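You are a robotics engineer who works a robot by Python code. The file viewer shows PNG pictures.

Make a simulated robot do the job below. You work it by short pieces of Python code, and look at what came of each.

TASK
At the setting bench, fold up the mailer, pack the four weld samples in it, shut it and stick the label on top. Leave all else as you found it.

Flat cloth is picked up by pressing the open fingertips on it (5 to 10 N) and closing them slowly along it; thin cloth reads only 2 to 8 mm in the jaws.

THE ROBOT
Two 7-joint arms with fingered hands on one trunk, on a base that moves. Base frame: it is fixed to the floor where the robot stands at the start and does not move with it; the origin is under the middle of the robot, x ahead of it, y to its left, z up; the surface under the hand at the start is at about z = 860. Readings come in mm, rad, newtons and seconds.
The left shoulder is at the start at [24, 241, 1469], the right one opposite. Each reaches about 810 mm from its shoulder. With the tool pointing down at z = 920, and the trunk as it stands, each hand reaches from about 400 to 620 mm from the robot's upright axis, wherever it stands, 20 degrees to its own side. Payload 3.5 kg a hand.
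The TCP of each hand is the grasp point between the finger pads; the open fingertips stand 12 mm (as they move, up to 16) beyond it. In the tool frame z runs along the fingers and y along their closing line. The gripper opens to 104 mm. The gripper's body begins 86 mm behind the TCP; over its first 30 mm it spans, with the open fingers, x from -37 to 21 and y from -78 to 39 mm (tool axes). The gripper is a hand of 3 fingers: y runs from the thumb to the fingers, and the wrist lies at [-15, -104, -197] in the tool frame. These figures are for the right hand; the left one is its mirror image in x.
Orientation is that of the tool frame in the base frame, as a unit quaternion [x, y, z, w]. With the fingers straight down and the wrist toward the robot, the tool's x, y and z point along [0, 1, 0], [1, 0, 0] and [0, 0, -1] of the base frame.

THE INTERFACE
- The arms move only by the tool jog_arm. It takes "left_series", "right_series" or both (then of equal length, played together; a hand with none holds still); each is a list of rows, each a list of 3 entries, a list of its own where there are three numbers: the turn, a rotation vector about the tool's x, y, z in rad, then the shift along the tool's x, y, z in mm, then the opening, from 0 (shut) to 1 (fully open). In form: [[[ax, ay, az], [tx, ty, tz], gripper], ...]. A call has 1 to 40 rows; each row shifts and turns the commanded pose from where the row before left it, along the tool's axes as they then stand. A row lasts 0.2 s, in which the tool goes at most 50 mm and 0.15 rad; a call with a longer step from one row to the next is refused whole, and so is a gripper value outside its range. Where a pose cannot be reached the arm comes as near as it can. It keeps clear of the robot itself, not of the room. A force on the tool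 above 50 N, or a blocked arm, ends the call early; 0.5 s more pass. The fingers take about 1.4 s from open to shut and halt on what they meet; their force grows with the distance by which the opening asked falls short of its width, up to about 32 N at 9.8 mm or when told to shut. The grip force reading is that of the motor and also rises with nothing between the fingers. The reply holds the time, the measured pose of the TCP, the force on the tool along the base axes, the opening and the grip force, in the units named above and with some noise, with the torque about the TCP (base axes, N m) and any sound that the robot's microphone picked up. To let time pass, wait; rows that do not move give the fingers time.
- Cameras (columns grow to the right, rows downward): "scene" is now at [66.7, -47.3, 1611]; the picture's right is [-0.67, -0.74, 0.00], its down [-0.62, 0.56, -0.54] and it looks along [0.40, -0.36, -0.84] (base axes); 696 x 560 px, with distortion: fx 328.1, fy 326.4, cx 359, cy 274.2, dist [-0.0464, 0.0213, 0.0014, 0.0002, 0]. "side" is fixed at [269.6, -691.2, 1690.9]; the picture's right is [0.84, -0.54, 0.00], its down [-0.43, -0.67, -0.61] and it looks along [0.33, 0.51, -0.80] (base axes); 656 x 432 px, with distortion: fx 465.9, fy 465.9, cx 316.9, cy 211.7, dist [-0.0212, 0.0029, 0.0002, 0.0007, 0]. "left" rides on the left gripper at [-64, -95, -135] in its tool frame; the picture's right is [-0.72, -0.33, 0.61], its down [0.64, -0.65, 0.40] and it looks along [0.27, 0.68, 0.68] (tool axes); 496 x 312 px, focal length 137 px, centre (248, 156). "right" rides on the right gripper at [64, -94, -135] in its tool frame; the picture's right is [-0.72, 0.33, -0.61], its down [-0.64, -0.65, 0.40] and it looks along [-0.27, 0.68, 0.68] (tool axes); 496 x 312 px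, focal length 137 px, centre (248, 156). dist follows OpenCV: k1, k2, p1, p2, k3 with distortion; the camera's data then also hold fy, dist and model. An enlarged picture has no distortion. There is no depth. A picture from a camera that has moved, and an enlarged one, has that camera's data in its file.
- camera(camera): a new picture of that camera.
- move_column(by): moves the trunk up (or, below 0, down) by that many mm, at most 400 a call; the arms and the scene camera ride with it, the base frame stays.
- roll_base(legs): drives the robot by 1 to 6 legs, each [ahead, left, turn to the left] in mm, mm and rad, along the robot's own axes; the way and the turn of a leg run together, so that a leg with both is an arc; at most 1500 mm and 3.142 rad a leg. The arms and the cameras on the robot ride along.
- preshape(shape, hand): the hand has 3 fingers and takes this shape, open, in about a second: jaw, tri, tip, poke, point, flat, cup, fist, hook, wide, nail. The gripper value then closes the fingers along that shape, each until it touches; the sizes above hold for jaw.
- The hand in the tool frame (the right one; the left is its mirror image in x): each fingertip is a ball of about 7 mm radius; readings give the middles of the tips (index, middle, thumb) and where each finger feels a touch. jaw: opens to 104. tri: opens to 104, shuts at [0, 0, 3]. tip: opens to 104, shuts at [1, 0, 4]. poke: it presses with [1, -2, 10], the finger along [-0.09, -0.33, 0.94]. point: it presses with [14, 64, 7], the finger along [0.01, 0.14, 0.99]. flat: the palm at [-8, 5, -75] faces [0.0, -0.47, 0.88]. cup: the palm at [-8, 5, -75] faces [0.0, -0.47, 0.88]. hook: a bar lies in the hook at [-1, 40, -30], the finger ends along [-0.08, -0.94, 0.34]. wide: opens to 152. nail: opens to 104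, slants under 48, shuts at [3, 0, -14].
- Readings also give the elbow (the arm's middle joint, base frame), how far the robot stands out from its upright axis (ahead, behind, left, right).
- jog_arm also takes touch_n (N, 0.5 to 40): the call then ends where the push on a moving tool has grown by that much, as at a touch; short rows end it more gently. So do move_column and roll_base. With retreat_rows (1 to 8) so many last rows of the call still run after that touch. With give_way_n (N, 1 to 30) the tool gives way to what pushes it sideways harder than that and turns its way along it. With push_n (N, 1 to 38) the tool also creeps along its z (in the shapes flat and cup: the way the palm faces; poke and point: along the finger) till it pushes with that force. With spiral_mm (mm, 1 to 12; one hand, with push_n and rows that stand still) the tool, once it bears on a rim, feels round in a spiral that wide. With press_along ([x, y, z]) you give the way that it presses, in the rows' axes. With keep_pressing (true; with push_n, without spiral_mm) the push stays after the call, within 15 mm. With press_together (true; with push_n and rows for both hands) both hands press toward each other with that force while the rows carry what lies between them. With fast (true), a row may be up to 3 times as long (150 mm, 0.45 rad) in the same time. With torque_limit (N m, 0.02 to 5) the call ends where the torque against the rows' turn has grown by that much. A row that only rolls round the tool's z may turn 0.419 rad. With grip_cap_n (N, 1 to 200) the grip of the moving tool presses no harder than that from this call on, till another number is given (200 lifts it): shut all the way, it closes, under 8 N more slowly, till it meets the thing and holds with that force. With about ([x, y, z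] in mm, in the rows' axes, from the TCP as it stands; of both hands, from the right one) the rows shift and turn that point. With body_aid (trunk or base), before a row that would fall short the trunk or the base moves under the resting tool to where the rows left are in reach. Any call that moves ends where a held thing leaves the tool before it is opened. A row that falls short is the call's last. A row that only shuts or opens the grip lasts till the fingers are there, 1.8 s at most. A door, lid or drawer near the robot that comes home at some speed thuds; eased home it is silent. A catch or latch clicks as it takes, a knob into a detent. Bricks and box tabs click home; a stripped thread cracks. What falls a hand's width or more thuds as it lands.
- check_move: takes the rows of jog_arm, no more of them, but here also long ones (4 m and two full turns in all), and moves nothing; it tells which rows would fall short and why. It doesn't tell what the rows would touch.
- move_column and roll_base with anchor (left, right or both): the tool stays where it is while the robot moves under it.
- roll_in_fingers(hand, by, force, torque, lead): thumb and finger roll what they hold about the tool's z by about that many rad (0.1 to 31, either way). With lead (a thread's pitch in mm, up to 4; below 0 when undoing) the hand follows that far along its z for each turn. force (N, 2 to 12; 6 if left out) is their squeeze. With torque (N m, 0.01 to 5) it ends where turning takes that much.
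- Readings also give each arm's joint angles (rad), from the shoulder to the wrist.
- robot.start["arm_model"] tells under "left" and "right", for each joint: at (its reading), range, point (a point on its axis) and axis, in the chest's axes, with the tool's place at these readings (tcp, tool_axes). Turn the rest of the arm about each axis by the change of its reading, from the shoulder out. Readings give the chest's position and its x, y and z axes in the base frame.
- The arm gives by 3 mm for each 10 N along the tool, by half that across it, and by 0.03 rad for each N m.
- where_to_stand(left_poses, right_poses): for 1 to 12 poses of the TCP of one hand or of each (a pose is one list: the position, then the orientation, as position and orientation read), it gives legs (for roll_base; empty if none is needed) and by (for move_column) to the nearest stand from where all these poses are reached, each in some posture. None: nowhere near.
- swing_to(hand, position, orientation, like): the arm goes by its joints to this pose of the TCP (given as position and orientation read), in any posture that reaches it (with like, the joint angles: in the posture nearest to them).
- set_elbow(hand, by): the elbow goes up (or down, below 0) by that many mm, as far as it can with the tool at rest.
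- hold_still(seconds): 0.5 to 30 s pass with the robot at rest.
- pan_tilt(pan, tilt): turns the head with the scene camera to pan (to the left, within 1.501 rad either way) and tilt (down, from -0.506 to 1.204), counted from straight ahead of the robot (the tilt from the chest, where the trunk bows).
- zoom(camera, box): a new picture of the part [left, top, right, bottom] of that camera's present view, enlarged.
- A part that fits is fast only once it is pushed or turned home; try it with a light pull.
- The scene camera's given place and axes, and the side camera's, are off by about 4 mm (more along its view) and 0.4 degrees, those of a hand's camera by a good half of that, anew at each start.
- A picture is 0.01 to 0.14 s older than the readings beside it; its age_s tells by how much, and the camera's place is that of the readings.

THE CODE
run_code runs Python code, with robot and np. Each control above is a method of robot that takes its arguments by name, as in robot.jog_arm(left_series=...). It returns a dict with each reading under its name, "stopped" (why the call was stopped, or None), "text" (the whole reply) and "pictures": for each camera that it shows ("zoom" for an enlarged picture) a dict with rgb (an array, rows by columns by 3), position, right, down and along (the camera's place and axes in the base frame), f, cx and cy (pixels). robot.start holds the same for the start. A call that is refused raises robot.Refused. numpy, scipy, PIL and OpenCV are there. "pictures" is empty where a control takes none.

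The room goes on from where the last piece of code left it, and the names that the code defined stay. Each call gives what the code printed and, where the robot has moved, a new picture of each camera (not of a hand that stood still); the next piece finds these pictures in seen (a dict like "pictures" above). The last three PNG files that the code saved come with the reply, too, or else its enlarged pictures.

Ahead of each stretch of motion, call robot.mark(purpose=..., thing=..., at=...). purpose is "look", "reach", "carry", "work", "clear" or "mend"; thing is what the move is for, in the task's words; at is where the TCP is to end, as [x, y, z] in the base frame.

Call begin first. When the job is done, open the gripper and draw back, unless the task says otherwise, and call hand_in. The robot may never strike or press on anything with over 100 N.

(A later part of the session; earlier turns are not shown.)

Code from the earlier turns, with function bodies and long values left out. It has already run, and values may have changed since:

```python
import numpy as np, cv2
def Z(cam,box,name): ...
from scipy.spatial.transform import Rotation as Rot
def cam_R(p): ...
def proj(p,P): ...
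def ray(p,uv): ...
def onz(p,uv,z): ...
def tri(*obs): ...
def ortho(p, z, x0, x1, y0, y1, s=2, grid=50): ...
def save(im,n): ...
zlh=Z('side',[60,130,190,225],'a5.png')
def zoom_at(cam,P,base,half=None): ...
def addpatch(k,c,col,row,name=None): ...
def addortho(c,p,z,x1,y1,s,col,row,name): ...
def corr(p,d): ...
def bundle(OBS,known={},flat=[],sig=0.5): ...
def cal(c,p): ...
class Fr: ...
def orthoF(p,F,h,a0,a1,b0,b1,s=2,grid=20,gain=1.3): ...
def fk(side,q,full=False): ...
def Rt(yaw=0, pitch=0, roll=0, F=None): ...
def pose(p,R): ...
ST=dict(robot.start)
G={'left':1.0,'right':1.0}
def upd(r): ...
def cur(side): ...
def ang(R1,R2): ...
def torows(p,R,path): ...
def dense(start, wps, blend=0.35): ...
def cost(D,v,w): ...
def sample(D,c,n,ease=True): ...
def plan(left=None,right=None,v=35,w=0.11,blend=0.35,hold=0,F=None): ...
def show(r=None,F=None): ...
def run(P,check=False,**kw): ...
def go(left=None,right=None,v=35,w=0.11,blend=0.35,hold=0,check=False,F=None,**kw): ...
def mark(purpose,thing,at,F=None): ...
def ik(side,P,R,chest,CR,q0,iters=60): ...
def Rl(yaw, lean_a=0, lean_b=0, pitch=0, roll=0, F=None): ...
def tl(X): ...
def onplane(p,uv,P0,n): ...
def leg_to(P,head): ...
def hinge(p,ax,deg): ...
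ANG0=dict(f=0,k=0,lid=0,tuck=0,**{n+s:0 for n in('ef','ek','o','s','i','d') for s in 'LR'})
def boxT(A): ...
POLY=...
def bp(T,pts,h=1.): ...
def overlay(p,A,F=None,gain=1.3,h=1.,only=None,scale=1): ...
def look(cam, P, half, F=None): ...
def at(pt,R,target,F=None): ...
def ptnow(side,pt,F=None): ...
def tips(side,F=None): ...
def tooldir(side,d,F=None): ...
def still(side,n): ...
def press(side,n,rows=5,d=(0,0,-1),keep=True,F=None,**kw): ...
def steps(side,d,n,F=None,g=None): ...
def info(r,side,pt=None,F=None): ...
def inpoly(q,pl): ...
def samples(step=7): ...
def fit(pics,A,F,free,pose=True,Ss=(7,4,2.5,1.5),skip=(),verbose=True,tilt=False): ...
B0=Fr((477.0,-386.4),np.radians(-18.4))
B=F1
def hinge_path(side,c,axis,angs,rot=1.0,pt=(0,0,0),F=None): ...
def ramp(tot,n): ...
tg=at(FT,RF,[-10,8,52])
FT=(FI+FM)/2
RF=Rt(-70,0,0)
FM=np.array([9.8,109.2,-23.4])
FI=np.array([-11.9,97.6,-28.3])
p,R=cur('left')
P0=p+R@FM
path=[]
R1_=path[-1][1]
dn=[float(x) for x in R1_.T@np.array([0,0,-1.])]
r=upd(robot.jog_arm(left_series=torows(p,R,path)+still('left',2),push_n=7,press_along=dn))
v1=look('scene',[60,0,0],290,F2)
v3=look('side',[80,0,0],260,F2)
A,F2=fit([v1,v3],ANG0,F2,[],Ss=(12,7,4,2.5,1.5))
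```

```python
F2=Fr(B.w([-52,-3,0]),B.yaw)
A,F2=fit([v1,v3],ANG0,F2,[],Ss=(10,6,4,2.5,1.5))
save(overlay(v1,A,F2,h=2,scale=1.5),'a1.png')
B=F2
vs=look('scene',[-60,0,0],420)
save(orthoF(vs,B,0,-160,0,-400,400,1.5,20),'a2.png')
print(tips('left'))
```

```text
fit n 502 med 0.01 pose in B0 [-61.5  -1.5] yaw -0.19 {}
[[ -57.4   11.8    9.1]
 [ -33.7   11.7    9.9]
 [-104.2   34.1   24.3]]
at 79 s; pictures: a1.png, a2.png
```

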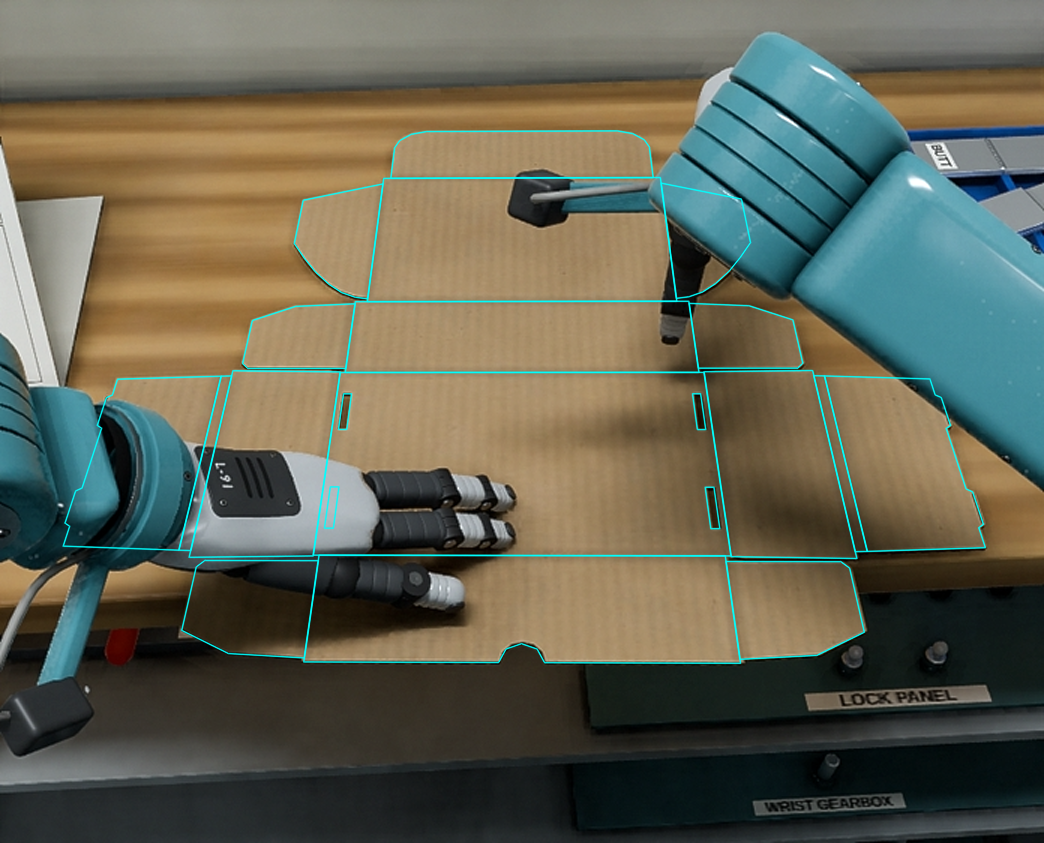

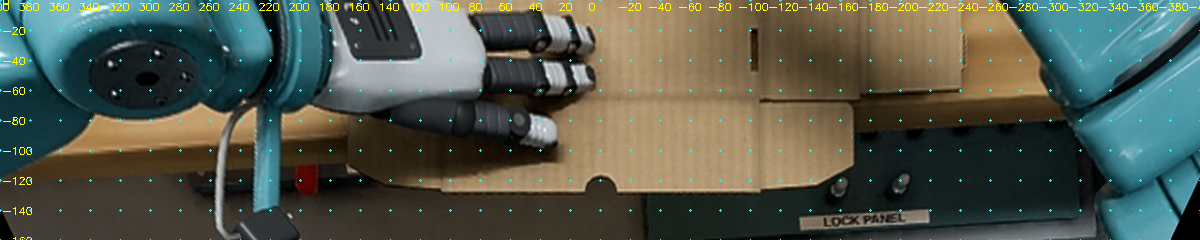

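```python
pl0=np.array(robot.start['left_position']); Rl0=Rot.from_quat(robot.start['left_orientation']).as_matrix(); zz=cal('side',zlh); ex=Rl0[:,0]
for nm,uv,x in[('thumb IP',(237,352),-8.5),('thumb tip',(235,377),0),('thumb MCP',(236,283),0),('thumb bulge',(238,235),0),('idx PIP',(462,232),-16),('idx DIP',(497,259),-14),('idx tip',(517,267),-6),('idx MCP',(400,170),-10),('mid PIP',(488,177),2),('mid DIP',(510,221),4),('palm low front',(385,195),-22),('palm low back',(125,192),-22),('top front',(375,100),20),('top back',(170,70),20)]:
    print(nm,(Rl0.T@(onplane(zz,uv,pl0+ex*x,ex)-pl0)).round(1))
w1=look('left',B.l(cur('right')[0])+[-10,0,50],130); w2=look('side',B.l(cur('right')[0])+[-30,0,50],130)
save(np.clip(w1['rgb']*1.5,0,255).astype(np.uint8),'a1.png'); save(np.clip(w2['rgb']*1.5,0,255).astype(np.uint8),'a2.png')
```

```text
thumb IP [ -8.5 -53.6 -16.5]
thumb tip [ -0.  -59.7   5.2]
thumb MCP [ -0.  -41.5 -43.2]
thumb bulge [ -0.  -32.2 -66.3]
idx PIP [-16.   43.7 -35.8]
idx DIP [-14.   52.6 -11.2]
idx tip [-6.  59.8  6.7]
idx MCP [-10.   31.9 -74.5]
mid PIP [  2.   63.3 -40.7]
mid DIP [  4.   65.3 -10.1]
palm low front [-22.   22.2 -76.9]
palm low back [ -22.   -57.6 -126.8]
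top front [ 20.   36.  -85.4]
top back [  20.   -25.8 -135.3]
at 82 s; pictures: a1.png, a2.png
```

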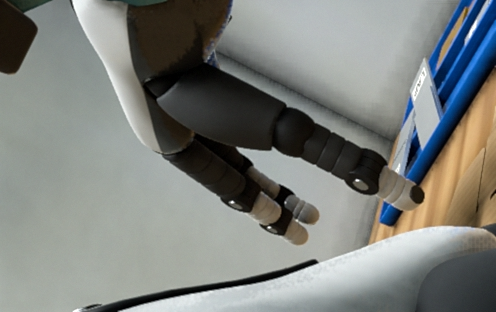

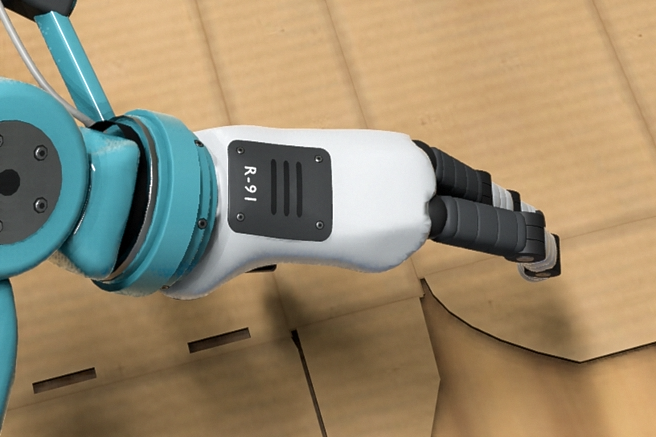

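```python
def chain(pts,name):
    out=[]
    for (a,ra),(b,rb) in zip(pts,pts[1:]):
        a=np.array(a,float); b=np.array(b,float); n=max(1,int(np.linalg.norm(b-a)/5))
        out+=[(a+(b-a)*t,ra+(rb-ra)*t,name) for t in np.arange(1,n+1)/n]
    return out
def handmodel(shape,g=1.,side='right'):
    S=[]
    if shape=='nail':
        o=(g-0.44)*52
        th=[((0.7,-31-o,-13.5),7.5),((1,-52-o,-24),9),((1,-45-o/2,-55),10),((3,-30,-95),15)]
        ix=[((1,29.5+o,-13.5),7.5),((2,42+o,-20),8),((4,54+o*.6,-42),9),((8,33,-76),10)]
        md=[((-8.4,-4.2,-46),7.5),((-9,3.6,-29.5),8),((-10,33,-27),9),((-12,36,-74),10)]
    elif shape in('jaw','wide'):
        y=7.5+52*g if shape=='jaw' else 7.5+76*g; k=(y-7.5)/52; z=3 if y<60 else 3-(y-60)*0.65
        th=[((0,-y,z-1),7.5),((0,-y-6+12*k,z-21),9),((1,-18-24*k,-47),10),((3,-22-8*k,-90),15)]
        ix=[((6,y,z),7.5),((6,y+6-9*k,z-14),8),((8,24+24*k,-35),9),((8,32,-75),10)]
        md=[((-11,y,z+1),7.5),((-11,y+9-5*k,z-12),8),((-12,36+24*k,-36),9),((-12,36,-78),10)]
    elif shape=='flat':
        th=[((41,57.6,-47.5),7.5),((36,38,-58),9),((28,10,-72),10),((12,-25,-100),15)]
        ix=[((11,97.6,-28),7.5),((11,86,-36),8),((10,64,-52),9),((8,32,-75),10)]
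        md=[((-10,108,-22),7.5),((-10,96,-31),8),((-11,72,-50),9),((-12,36,-78),10)]
    for L,n in((th,'thumb'),(ix,'index'),(md,'middle')):
        S.append((np.array(L[0][0],float),7.5,n+'tip')); S+=chain(L,n)
    for x in(-13,9): S+=chain([((x,28,-84),13),((x-6,-45,-130),18)],'palm')
    S+=[(np.array([-15,-60,-143.]),40,'collar'),(np.array([-15,-104,-197.]),50,'wrist'),(np.array([64,-98,-140.]),22,'cam')]+chain([((20,-70,-155),8),((64,-94,-140),8)],'cam')
    P=np.array([s[0] for s in S])
    if side=='left': P[:,0]*=-1
    return P,np.array([s[1] for s in S]),np.array([s[2] for s in S])
def polyd(q,pl):
    pl=np.array(pl,float); a=pl; b=np.roll(pl,-1,0); d=b-a
    t=np.clip(np.einsum('nij,ij->ni',q[:,None,:2]-a,d)/np.sum(d*d,1),0,1)
    e=np.linalg.norm(q[:,None,:2]-(a+t[...,None]*d),axis=2).min(1); e[inpoly(q[:,:2],pl)]=0
    return np.hypot(e,q[:,2]-1)-1
def clear(HM,P,R,A,F=None,thr=8,other=None):
    F=F or B; pts=F.l(P+HM[0]@R.T); T=boxT(A); out={}
    for k,pl in POLY.items():
        q=(np.c_[pts,np.ones(len(pts))]@np.linalg.inv(T[k]).T)[:,:3]; d=polyd(q,pl)-HM[1]
        for n in set(HM[2][d<thr]): out[n+'/'+k]=round(float(d[HM[2]==n].min()),1)
    d=pts[:,2]-HM[1]; on=BE.l(P+HM[0]@R.T)[:,0]>-HM[1]
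    for n in set(HM[2][(d<thr)&on]): out[n+'/bench']=round(float(d[(HM[2]==n)&on].min()),1)
    if other is not None:
        H2,P2,R2=other; p2=F.l(P2+H2[0]@R2.T); D=np.linalg.norm(pts[:,None]-p2[None],axis=2)-HM[1][:,None]-H2[1][None]
        i,j=np.unravel_index(D.argmin(),D.shape)
        if D.min()<40: out['hands '+HM[2][i]+'/'+H2[2][j]]=round(float(D.min()),1)
    return {str(k):v for k,v in sorted(out.items())}
BE=Fr(B0.w([-141,0,0]),B0.yaw+np.radians(3.5))
def armstate(side,P,R,q0=None):
    q,e,pts=ik(side,P,R,np.array(ST['chest position']),np.array(ST['chest axes']).T,q0 if q0 is not None else ST[side+'_joint angles']); return q,e,B.l(pts[3])
def rotF(ax,deg,F=None): return Rot.from_rotvec((F or B).R@np.array(ax,float)*np.radians(deg)).as_matrix()
def slerp(R0,R1,t): return R0@Rot.from_rotvec(t*Rot.from_matrix(R0.T@R1).as_rotvec()).as_matrix()
TT=np.array([0.7,-31,-13.5]); HN=handmodel('nail',0.44); HF=handmodel('flat',side='left')
RLh=Rt(-75,0,10); PLh=B.w(at(FT,RLh,[-22,55,9.5]))
def sweep_pose(th):
    t=np.clip((th-12)/108,0,1); rho=(th-12)*0.78
    R=rotF([0,-1,0],rho)@Rt(68+30*min(1,t*1.5),33)
    T=boxT(dict(ANG0,k=th-4*min(1,th/15),lid=6*min(1,th/15)))
    tip=bp(T['lid'],[(153,-116+6*t)],-7.5)[0]
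    return B.w(at(TT,R,tip)),R,tip
q=None
for th in(14,25,40,55,70,85,100,115,125):
    P_,R_,tip=sweep_pose(th); q,e,el=armstate('right',P_,R_,q)
    print(th,tip.round(0),round(e,1),q.round(2),el.round(0),clear(HN,P_,R_,dict(ANG0,k=th-4,lid=6),other=(HF,PLh,RLh)),{k:v for k,v in clear(HF,PLh,RLh,dict(ANG0,k=th-4,lid=6)).items() if 'base' not in k and 'bench' not in k})
```

```text
14 [ 153. -116.   10.] 5.5 [ 1.61  0.15 -2.53  0.35  0.76  1.03  1.23] [-169. -252.  194.] {'thumb/bench': -1.4, 'thumb/dR': -0.7, 'thumbtip/bench': 3.0, 'thumbtip/dR': -0.2} {}
25 [ 150. -115.   27.] 0.0 [ 1.65  0.19 -2.49  0.45  0.77  1.05  1.04] [-161. -283.  235.] {'thumb/dR': -0.5, 'thumbtip/dR': 0.0} {}
40 [ 141. -114.   47.] 0.0 [ 1.77  0.3  -2.45  0.75  0.76  0.98  0.72] [-163. -314.  271.] {'thumb/dR': -0.3, 'thumbtip/dR': 0.0} {}
55 [ 126. -114.   65.] 0.0 [ 1.86  0.39 -2.42  0.98  0.73  0.92  0.44] [-170. -340.  297.] {'middle/dR': 7.9, 'middle/lid': 7.7, 'thumb/dR': -1.7, 'thumbtip/dR': 0.0} {}
70 [ 107. -113.   78.] 0.0 [ 1.94  0.48 -2.4   1.19  0.68  0.83  0.19] [-181. -365.  317.] {'middle/lid': 7.3, 'thumb/dR': -3.7, 'thumbtip/dR': 0.0} {}
85 [  86. -112.   86.] 0.0 [ 1.99  0.57 -2.37  1.4   0.63  0.7  -0.06] [-194. -389.  329.] {'middle/lid': 7.0, 'thumb/dR': -6.5, 'thumbtip/dR': 0.0} {}
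100 [  63. -111.   88.] 0.0 [ 1.92  0.71 -2.24  1.6   0.64  0.53 -0.39] [-213. -422.  310.] {'middle/dR': 7.4, 'middle/lid': 5.7, 'thumb/dR': -7.5, 'thumbtip/dR': 0.0, 'thumbtip/lid': 8.0} {}
115 [  41. -110.   85.] 0.0 [ 1.75  0.83 -2.07  1.74  0.65  0.42 -0.73] [-234. -448.  274.] {'middle/dR': 6.6, 'middle/lid': 4.3, 'thumb/dR': -8.3, 'thumbtip/dR': 0.0, 'thumbtip/lid': 7.3} {}
125 [  27. -110.   79.] 0.0 [ 1.6   0.89 -1.94  1.79  0.66  0.38 -0.96] [-248. -459.  245.] {'middle/dR': 6.0, 'middle/lid': 3.4, 'thumb/dR': -8.4, 'thumbtip/dR': -0.0, 'thumbtip/lid': 7.0} {}
at 82 s; pictures: none, as the robot has not moved
```

```python
from scipy.optimize import minimize
def mind(HM,P,R,A,mask,F=None):
    F=F or B; pts=F.l(P+HM[0][mask]@R.T); T=boxT(A); d=pts[:,2]-HM[1][mask]+2
    for k,pl in POLY.items():
        if k in('f','efL','efR','oL','sL','iL','dL','ekL'): continue
        q=(np.c_[pts,np.ones(len(pts))]@np.linalg.inv(T[k]).T)[:,:3]; d=np.minimum(d,polyd(q,pl)-HM[1][mask])
    return d
far=np.linalg.norm(HN[0]-TT,axis=1)>27; want=np.where(np.isin(HN[2][far],['cam','wrist','collar']),22,np.where(HN[2][far]=='thumb',5,12))
near=~far
def sp2(th,x):
    Aq=dict(ANG0,k=th-4*min(1,th/15),lid=6*min(1,th/15)); T=boxT(Aq)
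    R=rotF([0,-1,0],th-12-x[2])@Rt(x[0],x[1]); tip=bp(T['lid'],[(x[3],x[4])],-7.5)[0]
    return B.w(at(TT,R,tip)),R,Aq
x=np.array([66,30,0,155,-116.]); SW={}
for th in(16,30,45,60,75,90,105,120,132):
    xp=x.copy()
    def f(x):
        P_,R_,Aq=sp2(th,x); eng=-polyd(np.array([[x[3],x[4],1.]]),[(a,b) for a,b in POLY['dR'][:7]]+[(187,-200),(100,-200),(100,-97)])[0]-1
        return np.sum(np.maximum(0,want-mind(HN,P_,R_,Aq,far))**2)+5*np.sum(np.maximum(0,-0.5-mind(HN,P_,R_,Aq,near))**2)+3*max(0,12+eng)**2+np.sum(((x-xp)/[8,8,10,4,4])**2)*2+0.02*(x[3]-152)**2
    s=minimize(f,x,method='Powell',options=dict(maxfev=500,xtol=.1,ftol=.01)); x=s.x; SW[th]=x.copy(); P_,R_,Aq=sp2(th,x)
    print(th,x.round(0),round(s.fun,1),clear(HN,P_,R_,Aq,thr=15,other=(HF,PLh,RLh)))
```

```text
16 [  63.   35.   -5.  155. -116.] 3.4 {'indextip/lid': 14.1, 'middle/dR': 12.4, 'middle/lid': 13.3, 'thumb/bench': -0.2, 'thumb/dR': 0.1, 'thumb/ekR': 8.5, 'thumbtip/bench': 6.6, 'thumbtip/dR': -0.0, 'thumbtip/lid': 12.1}
30 [  61.   36.   -5.  156. -116.] 1.2 {'indextip/lid': 14.9, 'middle/dR': 12.9, 'middle/lid': 14.1, 'thumb/dR': 0.2, 'thumb/ekR': 7.7, 'thumbtip/dR': 0.0, 'thumbtip/lid': 12.1}
45 [  65.   36.   -0.  156. -116.] 4.6 {'indextip/lid': 13.2, 'middle/dR': 11.1, 'middle/lid': 12.1, 'thumb/dR': 0.0, 'thumb/ekR': 10.0, 'thumbtip/dR': 0.0, 'thumbtip/lid': 12.2}
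60 [  80.   46.    6.  157. -118.] 14.9 {'middle/dR': 12.4, 'middle/lid': 14.5, 'thumb/dR': 1.1, 'thumbtip/dR': 0.0, 'thumbtip/lid': 13.9}
75 [  85.   49.    9.  158. -118.] 4.3 {'middle/dR': 11.8, 'middle/lid': 14.9, 'thumb/dR': 1.4, 'thumbtip/dR': 0.0, 'thumbtip/lid': 14.6}
90 [  89.   52.   11.  159. -119.] 2.6 {'middle/dR': 11.9, 'thumb/dR': 1.9, 'thumbtip/dR': 0.0, 'thumbtip/lid': 14.7}
105 [  93.   55.   12.  159. -119.] 1.9 {'middle/dR': 12.0, 'thumb/dR': 2.2, 'thumbtip/dR': 0.0, 'thumbtip/lid': 14.7}
120 [  97.   57.   13.  159. -118.] 1.8 {'middle/dR': 12.1, 'middletip/dR': 14.0, 'thumb/dR': 2.6, 'thumbtip/dR': 0.0, 'thumbtip/lid': 14.5}
132 [ 101.   59.   13.  159. -118.] 1.5 {'middle/dR': 12.3, 'middletip/dR': 13.2, 'thumb/dR': 2.8, 'thumbtip/dR': 0.0, 'thumbtip/lid': 14.3}
at 82 s; pictures: none, as the robot has not moved
```

```python
r=upd(robot.preshape(shape='nail',hand='right')); G['right']=1.0
RI=rotF([0,-1,0],9)@Rt(63,33)
RLs=Rt(-78,0,9)
p,R=cur('left'); m0=ptnow('left',FM)
P=plan(left=[(at(FM,R,m0+[-5,2,9]),R),(at(FM,RLs,[-116,40,19]),RLs),(at(FM,RLs,[-118,40,12]),RLs)],right=[(at(TT,RI,[145,-147,52]),RI,0.44)])
run(P,check=True)
mark('reach','mailer',at(FM,RLs,[-118,40,12]))
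r=run(P); show(r)
mark('work','mailer',at(FM,RLs,[-118,40,-2]))
r=go(left=[(at(FM,RLs,[-118,40,-2]),RLs)],v=4,hold=2); info(r,'left'); info(r,'right')
v1=look('scene',[80,0,20],290); v2=look('right',[150,-120,30],70); v3=look('side',[100,0,20],260)
save(overlay(v1,ANG0,h=2,scale=1.5),'a1.png'); save(overlay(v2,ANG0,h=2,scale=2,only=['dR','ekR']),'a2.png'); save(overlay(v3,ANG0,h=2,scale=1.6),'a3.png')
```

```text
15 rows; every row is in reach
left fingertips at the last pose, as now bent (base frame): [[298.0, -274.0, 866.0], [320.0, -287.0, 864.0], [272.0, -233.0, 884.0]]
right fingertips at the last pose, as now bent (base frame): [[563.0, -494.0, 952.0], [513.0, -556.0, 955.0], [503.0, -567.0, 883.0]]
   left_touch: [-, [10.0, 108.8, -16.9], -]
left [-147.8  148.2  -14. ] F [-0.1  1.3  1.2] w 95.9 gf 0.0 elb [-319.  488.  189.] q [ 1.09  1.06 -1.23  2.28  1.18 -0.95 -0.26]
right [ 159.7 -118.2   58.9] F [-0.6  0.4  0.1] w 46.8 gf 14.7 elb [-200. -358.  164.] q [ 1.24  0.47 -0.92  0.92  2.15 -0.8  -1.42]
   left_mean force: [-0.78, 0.82, 2.89]
   left_touch: [-, [11.0, 107.6, -18.0], -]
   right_mean force: [-0.17, -0.02, 0.06]
left [-146.3  144.8  -26.4] F [-1.9  1.4  3. ] w 95.9 gf 0.0 elb [-323.  489.  185.] q [ 1.06  1.06 -1.23  2.26  1.15 -0.9  -0.27]
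right [ 159.5 -118.1   58.9] F [ 0.1  0.3 -0.8] w 45.8 gf 0.0 elb [-200. -358.  164.] q [ 1.24  0.47 -0.93  0.92  2.15 -0.8  -1.42]
left tips [[-141.1, 48.2, -3.0], [-117.1, 41.4, -2.6], [-179.7, 79.5, 13.7]] touch [None, [11.0, 107.6, -18.0], None] meanF [-1.    0.53  2.89] 
right tips [[162.8, -101.5, 88.2], [148.4, -147.7, 94.3], [143.9, -148.5, 51.8]] touch None meanF [-0.15 -0.07  0.06]
at 91 s; pictures: scene, right, left, side, a1.png, a2.png, a3.png
```

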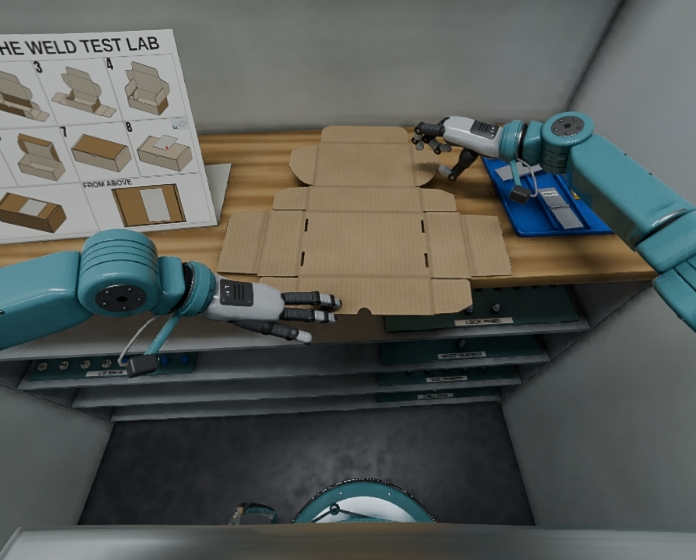

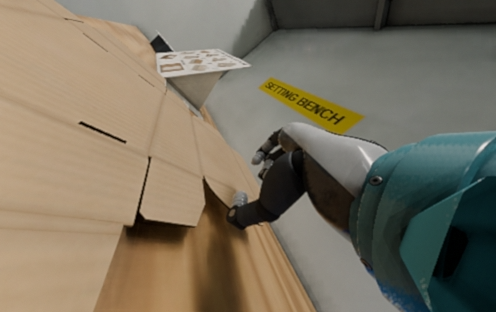

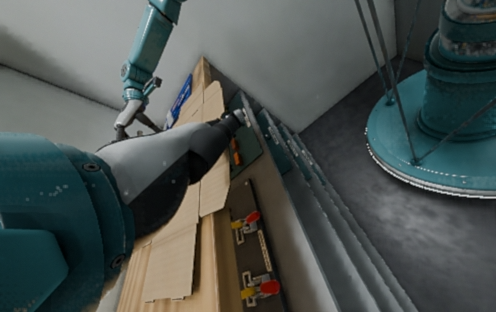

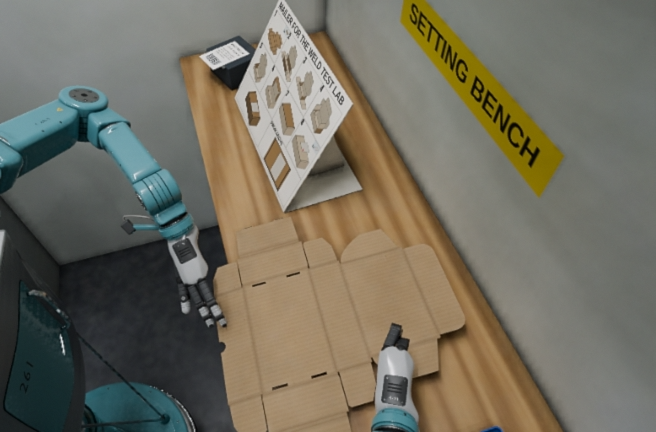

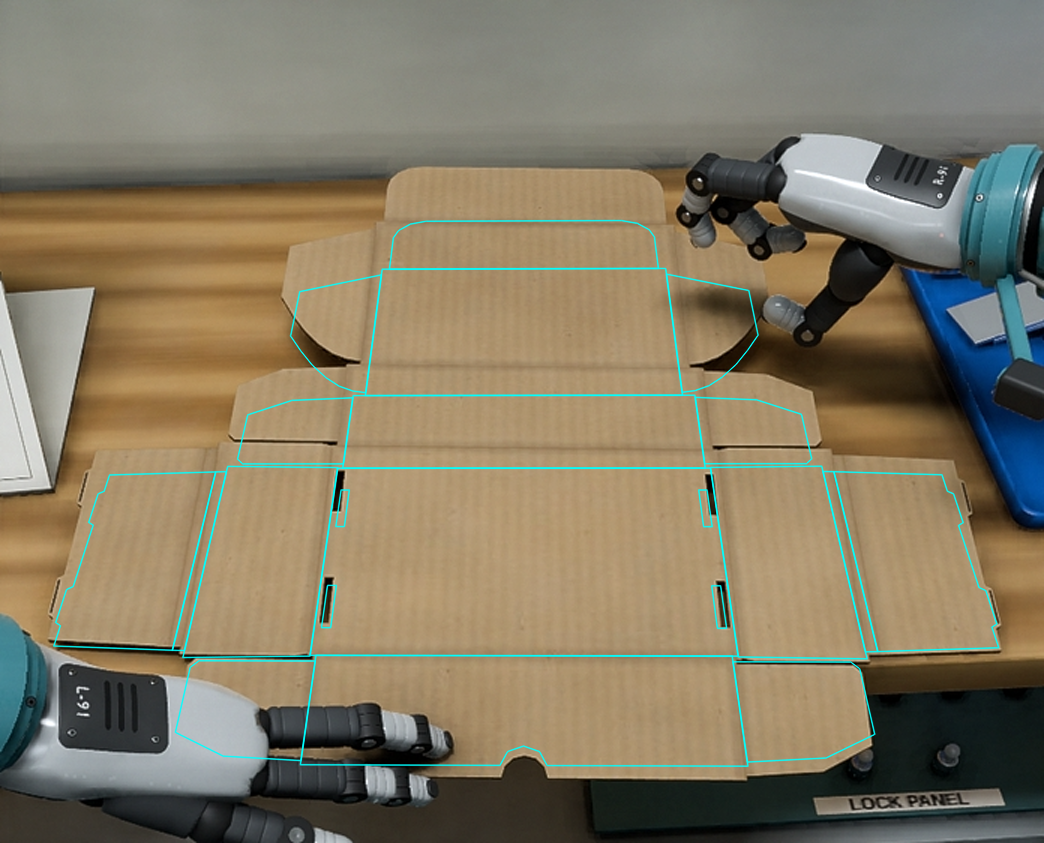

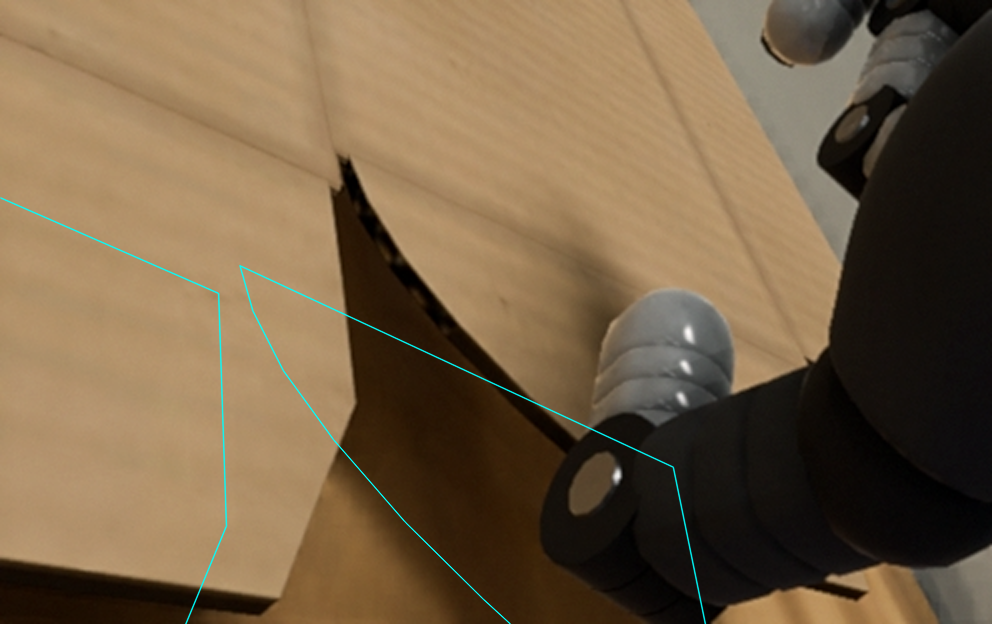

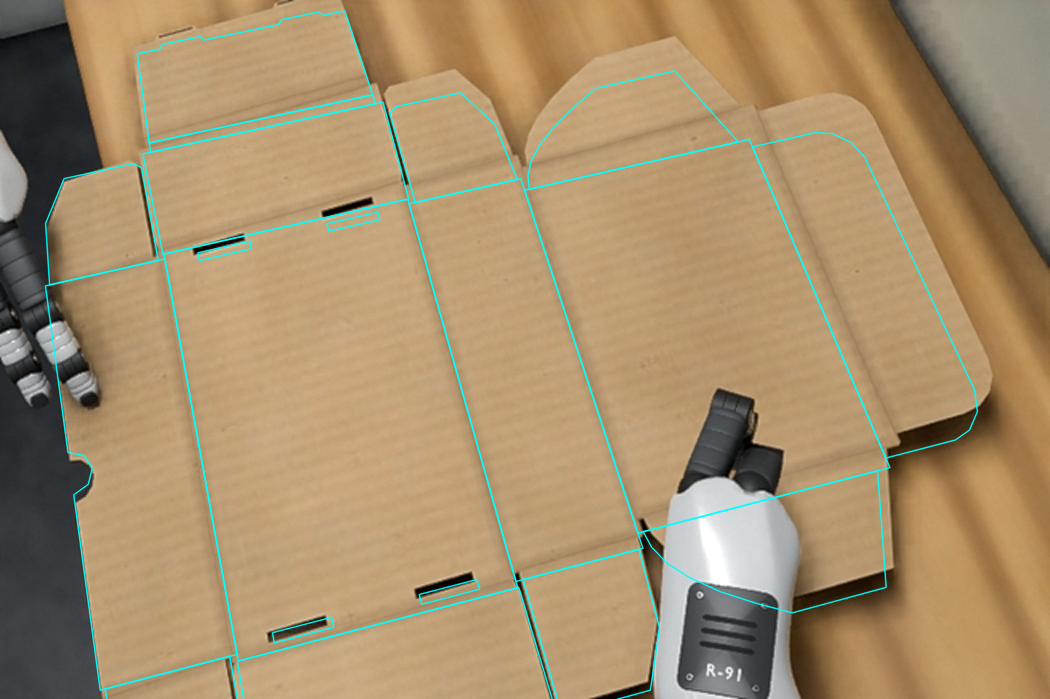

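```python
_boxT=boxT
def boxT(A):
    T=_boxT(A)
    if any(A.get(k,0) for k in('tp','tr','tz')):
        M=hinge([0,0,0],[0,-1,0],A.get('tp',0))@hinge([0,0,0],[1,0,0],A.get('tr',0)); M[2,3]+=A.get('tz',0)
        T={k:M@v for k,v in T.items()}
    return T
ANG0.update(tp=0,tr=0,tz=0)
v4=look('right',[100,-100,30],140)
At,Ft=fit([v1,v3,v4],dict(ANG0,tp=10,tz=13,f=-7,k=-3,lid=-1),Fr(B.w([-1,0,0]),B.yaw),['tp','tr','tz','f','k','lid','dR'],Ss=(8,5,3,2,1.5))
save(overlay(v1,At,Ft,h=2,scale=1.5),'a1.png'); save(overlay(v2,At,Ft,h=2,scale=2,only=['dR','ekR']),'a2.png')
T=boxT(At); print(B.l(Ft.w(bp(T['dR'],[(156,-116),(156,-131),(145,-147)],0))).round(1))
```

```text
fit n 742 med 0.01 pose in B0 [-64.1  -2.1] yaw -0.3 {'tp': 7.0, 'tr': 0.9, 'tz': 11.6, 'f': -5.5, 'k': -0.9, 'lid': -1.0, 'dR': -0.8}
[[ 152.4 -116.8   26.7]
 [ 152.4 -131.8   26.3]
 [ 141.5 -147.8   24.8]]
at 91 s; pictures: a1.png, a2.png
```

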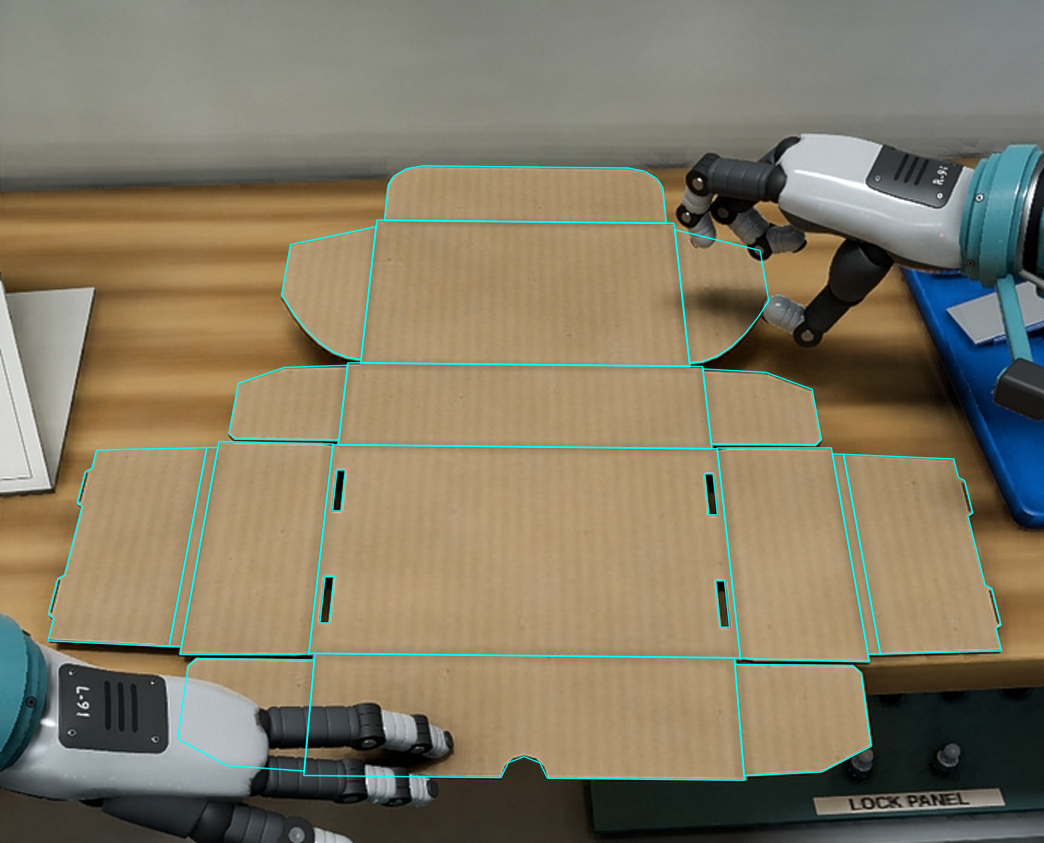

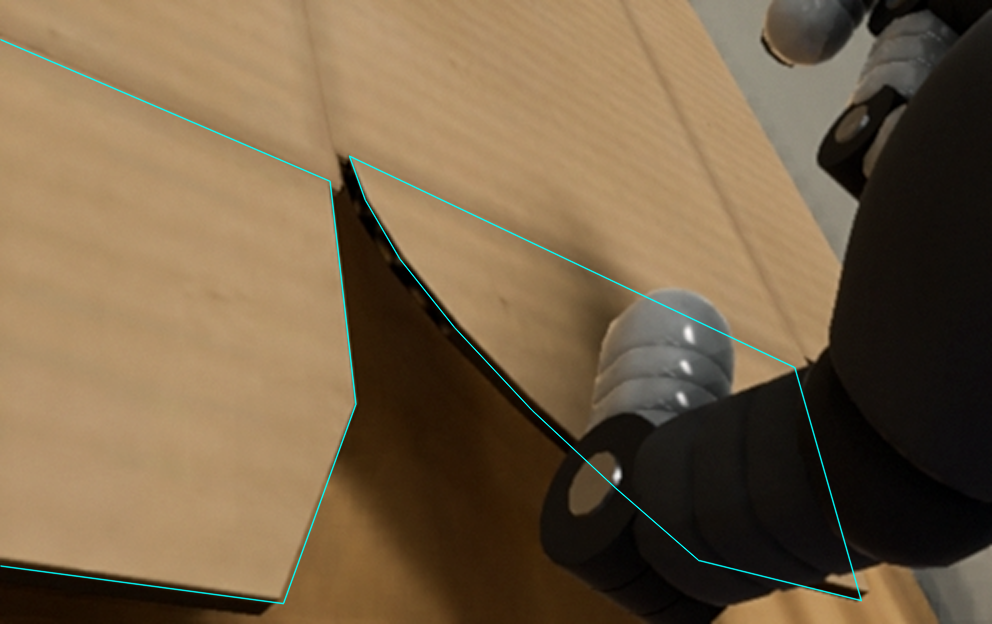

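```python
Bs=Fr(Ft.w([0.7,0,0]),Ft.yaw); B=Bs
pl_=B.l(cur('left')[0])
RI=rotF([0,-1,0],9)@Rt(63,33)
mark('reach','mailer',at(TT,RI,[155,-116,19]))
r=go(left=[(pl_+[0,0,-1.5],cur('left')[1])],right=[(at(TT,RI,[147,-147,19]),RI),(at(TT,RI,[155,-116,19]),RI)],v=14,blend=0.25); info(r,'right')
v2=look('right',[150,-120,30],70); save(np.clip(v2['rgb']*1.4,0,255).astype(np.uint8),'a2.png')
```

```text
left_touch: [-, [11.9, 106.4, -14.8], -]
left [-145.2  144.4  -24.5] F [-1.7  0.6  4.4] w 95.9 gf 0.0 elb [-322.  487.  185.] q [ 1.05  1.06 -1.23  2.26  1.16 -0.89 -0.28]
right [170.  -86.6  27.6] F [ 0.  -0.9  0.1] w 45.8 gf 0.0 elb [-193. -323.  155.] q [ 1.22  0.34 -0.89  0.77  2.14 -0.8  -1.52]
right tips [[173.3, -70.0, 56.9], [158.9, -116.3, 63.0], [154.5, -117.1, 20.5]] touch None meanF None
at 93 s; pictures: scene, right, side, a2.png
```

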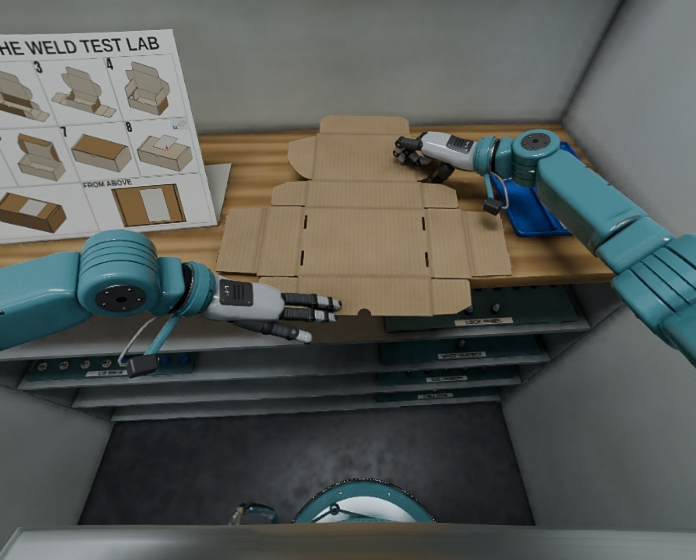

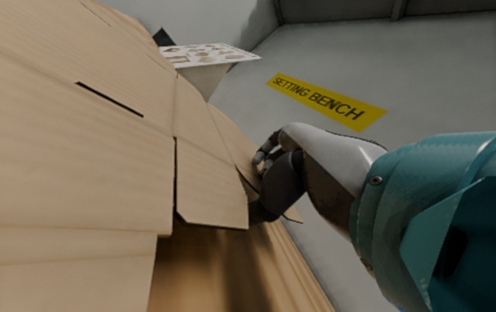

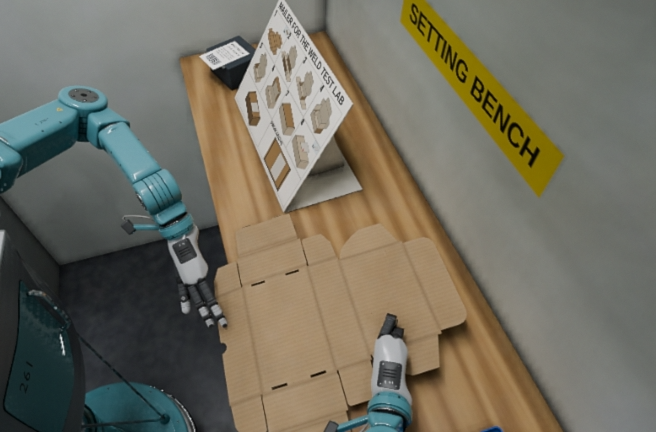

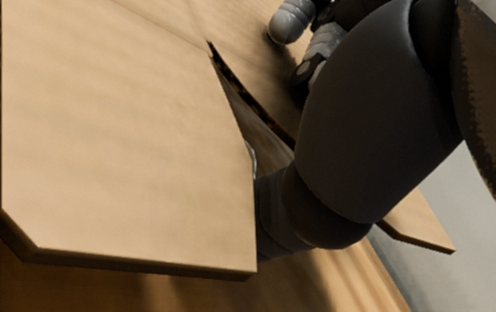

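```python
FI=np.array([-11.4,97.,-27.]); FM=np.array([10,108.,-23.]); FT=(FI+FM)/2
RLh=Rt(-75,0,10); print((np.array([FI,FM])@RLh.T@B.R).round(1))
p,R=cur('left'); m0=ptnow('left',FM)
mark('work','mailer',at(FT,RLh,[0,0,9]))
r=go(left=[(at(FM,R,m0+[0,0,32]),R),(at(FT,RLh,[-5,3,36]),RLh),(at(FT,RLh,[0,0,10]),RLh)],v=22)
r=press('left',18,rows=5); info(r,'left'); info(r,'right'); print(ST['left_fingertips'])
v1=look('scene',[80,0,20],290); v3=look('side',[100,0,20],260)
At,Ft=fit([v1,v3],dict(ANG0,k=15,lid=4),B,['k','lid','dR','f'],Ss=(8,5,3,2,1.5))
save(overlay(v1,At,Ft,h=2,scale=1.5),'a1.png')
```

```text
[[   9.7  -97.8   24.6]
 [  33.6 -102.8   24.4]]
   left_touch: [[-12.0, 97.9, -20.6], [10.2, 108.8, -17.7], -]
   right_touch: [-, -, [1.0, -28.9, -18.8]]
left [-20.  101.5 -15.2] F [-3.5  4.   7.6] w 0.1 gf 0.1 elb [-241.  413.  171.] q [ 1.22  0.71 -1.22  1.79  1.27 -0.97 -0.41]
right [169.8 -87.2  27.1] F [ 1.7 -3.  -2.6] w 48.0 gf 0.0 elb [-194. -319.  153.] q [ 1.22  0.34 -0.89  0.77  2.14 -0.8  -1.52]
   left_mean force: [-1.36, 3.63, 13.06]
   left_touch: [[-13.4, 97.3, -23.6], [10.3, 109.2, -19.0], -]
   right_mean force: [1.35, -2.63, -2.95]
   right_touch: [-, -, [2.3, -27.1, -19.6]]
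left [-18.7 100.6 -19.6] F [-2.8  3.9 14.5] w 0.1 gf 0.0 elb [-246.  419.  169.] q [ 1.2   0.72 -1.22  1.78  1.27 -0.93 -0.43]
right [169.5 -87.   27.3] F [ 2.3 -2.4 -2.9] w 45.5 gf 0.0 elb [-191. -321.  153.] q [ 1.22  0.34 -0.89  0.77  2.14 -0.8  -1.52]
left tips [[-10.3, 3.0, 9.3], [16.3, -2.0, 9.7], [-49.9, 34.7, 21.4]] touch [[-13.4, 97.3, -23.6], [10.3, 109.2, -19.0], None] meanF [-2.45  3.   13.06] 
right tips [[172.7, -70.5, 56.7], [158.4, -116.8, 62.5], [154.5, -116.6, 20.3]] touch [None, None, [2.3, -27.1, -19.6]] meanF [ 2.12 -2.06 -2.95] 
[[-12.3, 97.5, -27.8], [11.7, 109.2, -23.4], [-39.5, 57.1, -46.6]]
fit n 521 med 0.01 pose in B0 [-60.1  -4.6] yaw -0.17 {'k': 16.5, 'lid': 1.2, 'dR': 3.7, 'f': 2.0}
at 97 s; pictures: scene, left, side, a1.png
```

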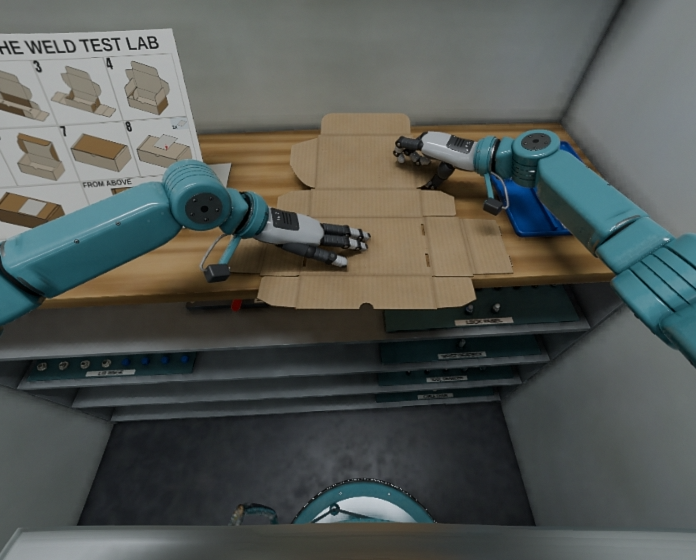

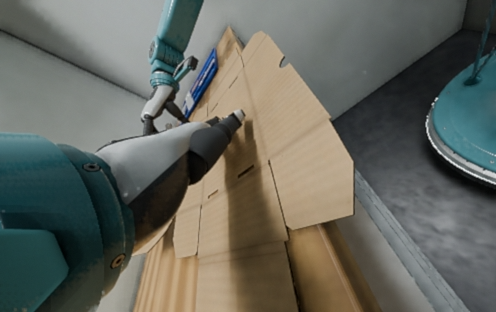

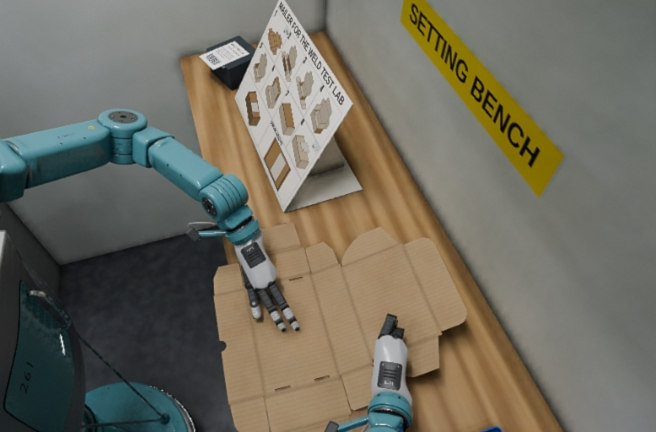

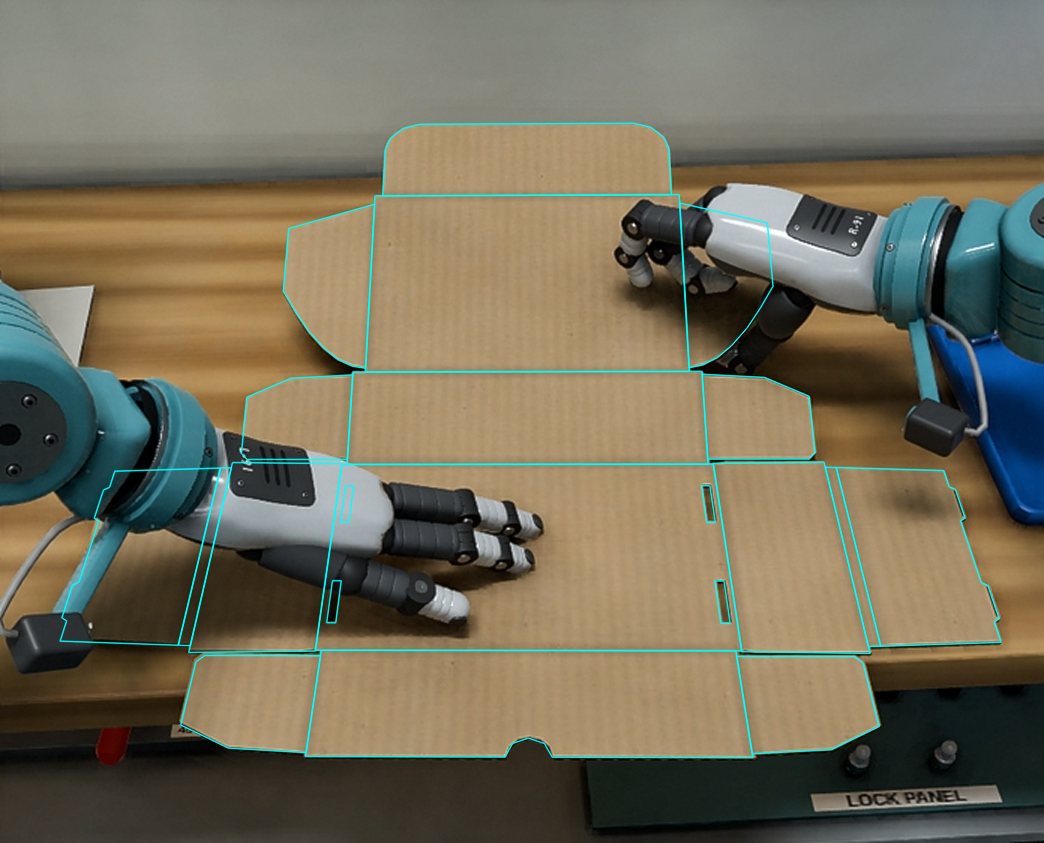

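```python
B=Ft
def spose(th):
    t=(th-16)/104
    x=[63+34*t,33+24*t,-4+17*t,154+4*t,-117.5-1*t]
    Aq=dict(ANG0,k=th-1,lid=3); T=boxT(Aq)
    R=rotF([0,-1,0],th-12-x[2])@Rt(x[0],x[1]); tip=bp(T['lid'],[(x[3],x[4])],-6.5)[0]
    return B.w(at(TT,R,tip)),R,G['right']
def moment(r):
    f=np.array(r['right_mean force'])@B.R; p0=tips('right')[2]; return (-(p0[0]-66.5)*(f[2]-.15)+(p0[2]-1)*f[0]).round(0)
path=[spose(t) for t in 17+ramp(103,22)]
print(robot.check_move(right_series=torows(*cur('right'),path))['text'])
pl,Rl_=cur('left')
for th in(100,115,125): print(clear(HF,pl,Rl_,dict(ANG0,k=th,lid=3),thr=15),clear(HN,*spose(th)[:2],dict(ANG0,k=th-1,lid=3),other=(HF,pl,Rl_)))
mark('work','mailer',B.l(spose(90)[0]))
for a0,a1,n in((17,50,7),(50,90,8)):
    r=run({'right':[spose(t) for t in a0+ramp(a1-a0,n)]+[spose(a1)]*2}); info(r,'right'); print(a1,'M',moment(r),r['stopped'])
    if r['stopped'] or not r.get('right_touch'): break
show(r)
v1=look('scene',[60,0,80],290); v3=look('side',[60,0,80],260)
At,Ft=fit([v1,v3],dict(ANG0,k=88,lid=3),B,['k','lid','dR'],Ss=(10,6,3,2,1.5))
save(overlay(v1,At,Ft,h=2,scale=1.5),'a1.png'); save(overlay(v3,At,Ft,h=2,scale=1.6),'a3.png')
```

```text
every row is in reach
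right fingertips at the last pose, as now bent (base frame): [[370.0, -445.0, 936.0], [364.0, -490.0, 952.0], [406.0, -492.0, 944.0]]
{'index/base': 3.7, 'index/bench': 5.7, 'indextip/base': 0.2, 'indextip/bench': 2.2, 'middle/base': 1.1, 'middle/bench': 3.1, 'middletip/base': -1.6, 'middletip/bench': 0.4, 'thumb/base': 14.8, 'thumbtip/base': 12.6, 'thumbtip/bench': 14.6} {'thumb/dR': 1.0, 'thumbtip/dR': -1.0}
{'collar/dL': 9.2, 'index/base': 3.7, 'index/bench': 5.7, 'indextip/base': 0.2, 'indextip/bench': 2.2, 'middle/base': 1.1, 'middle/bench': 3.1, 'middletip/base': -1.6, 'middletip/bench': 0.4, 'thumb/base': 14.8, 'thumbtip/base': 12.6, 'thumbtip/bench': 14.6} {'thumb/dR': 1.4, 'thumbtip/dR': -1.0}
{'collar/dL': -17.1, 'index/base': 3.7, 'index/bench': 5.7, 'indextip/base': 0.2, 'indextip/bench': 2.2, 'middle/base': 1.1, 'middle/bench': 3.1, 'middletip/base': -1.6, 'middletip/bench': 0.4, 'palm/dL': 0.1, 'palm/lid': 10.8, 'thumb/base': 14.8, 'thumbtip/base': 12.6, 'thumbtip/bench': 14.6} {'thumb/dR': 1.7, 'thumbtip/dR': -1.0}
right tips [[117.6, -71.7, 105.7], [112.8, -120.2, 104.5], [129.8, -117.7, 65.1]] touch [None, None, [3.0, -26.2, -19.4]] meanF [ 1.5  -0.01 -2.67] 
50 M 275.0 None
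right tips [[29.1, -78.9, 109.8], [37.2, -126.8, 114.3], [72.6, -119.7, 91.0]] touch [None, None, [3.0, -25.4, -17.5]] meanF [ 2.42  0.32 -0.09] 
90 M 219.0 None
   left_mean force: [-1.87, 1.07, 19.14]
   left_touch: [[-12.9, 95.6, -19.5], [10.1, 106.1, -14.9], -]
   right_mean force: [2.39, -0.47, -0.09]
   right_touch: [-, -, [3.0, -25.4, -17.5]]
left [-21.3  99.7 -19.9] F [-2.8 -0.  19.7] w 96.1 gf 0.1 elb [-250.  421.  165.] q [ 1.19  0.72 -1.21  1.78  1.27 -0.92 -0.44]
right [ 59.8 -88.   98.8] F [ 2.  -0.3 -1. ] w 45.7 gf 0.1 elb [-255. -368.  104.] q [ 0.93  0.5  -0.59  1.2   2.3  -1.22 -2.67]
fit n 457 med 0.01 pose in B0 [-60.   -4.6] yaw -0.26 {'k': 87.6, 'lid': 3.9, 'dR': 8.2}
at 101 s; pictures: scene, right, left, side, a1.png, a3.png
```

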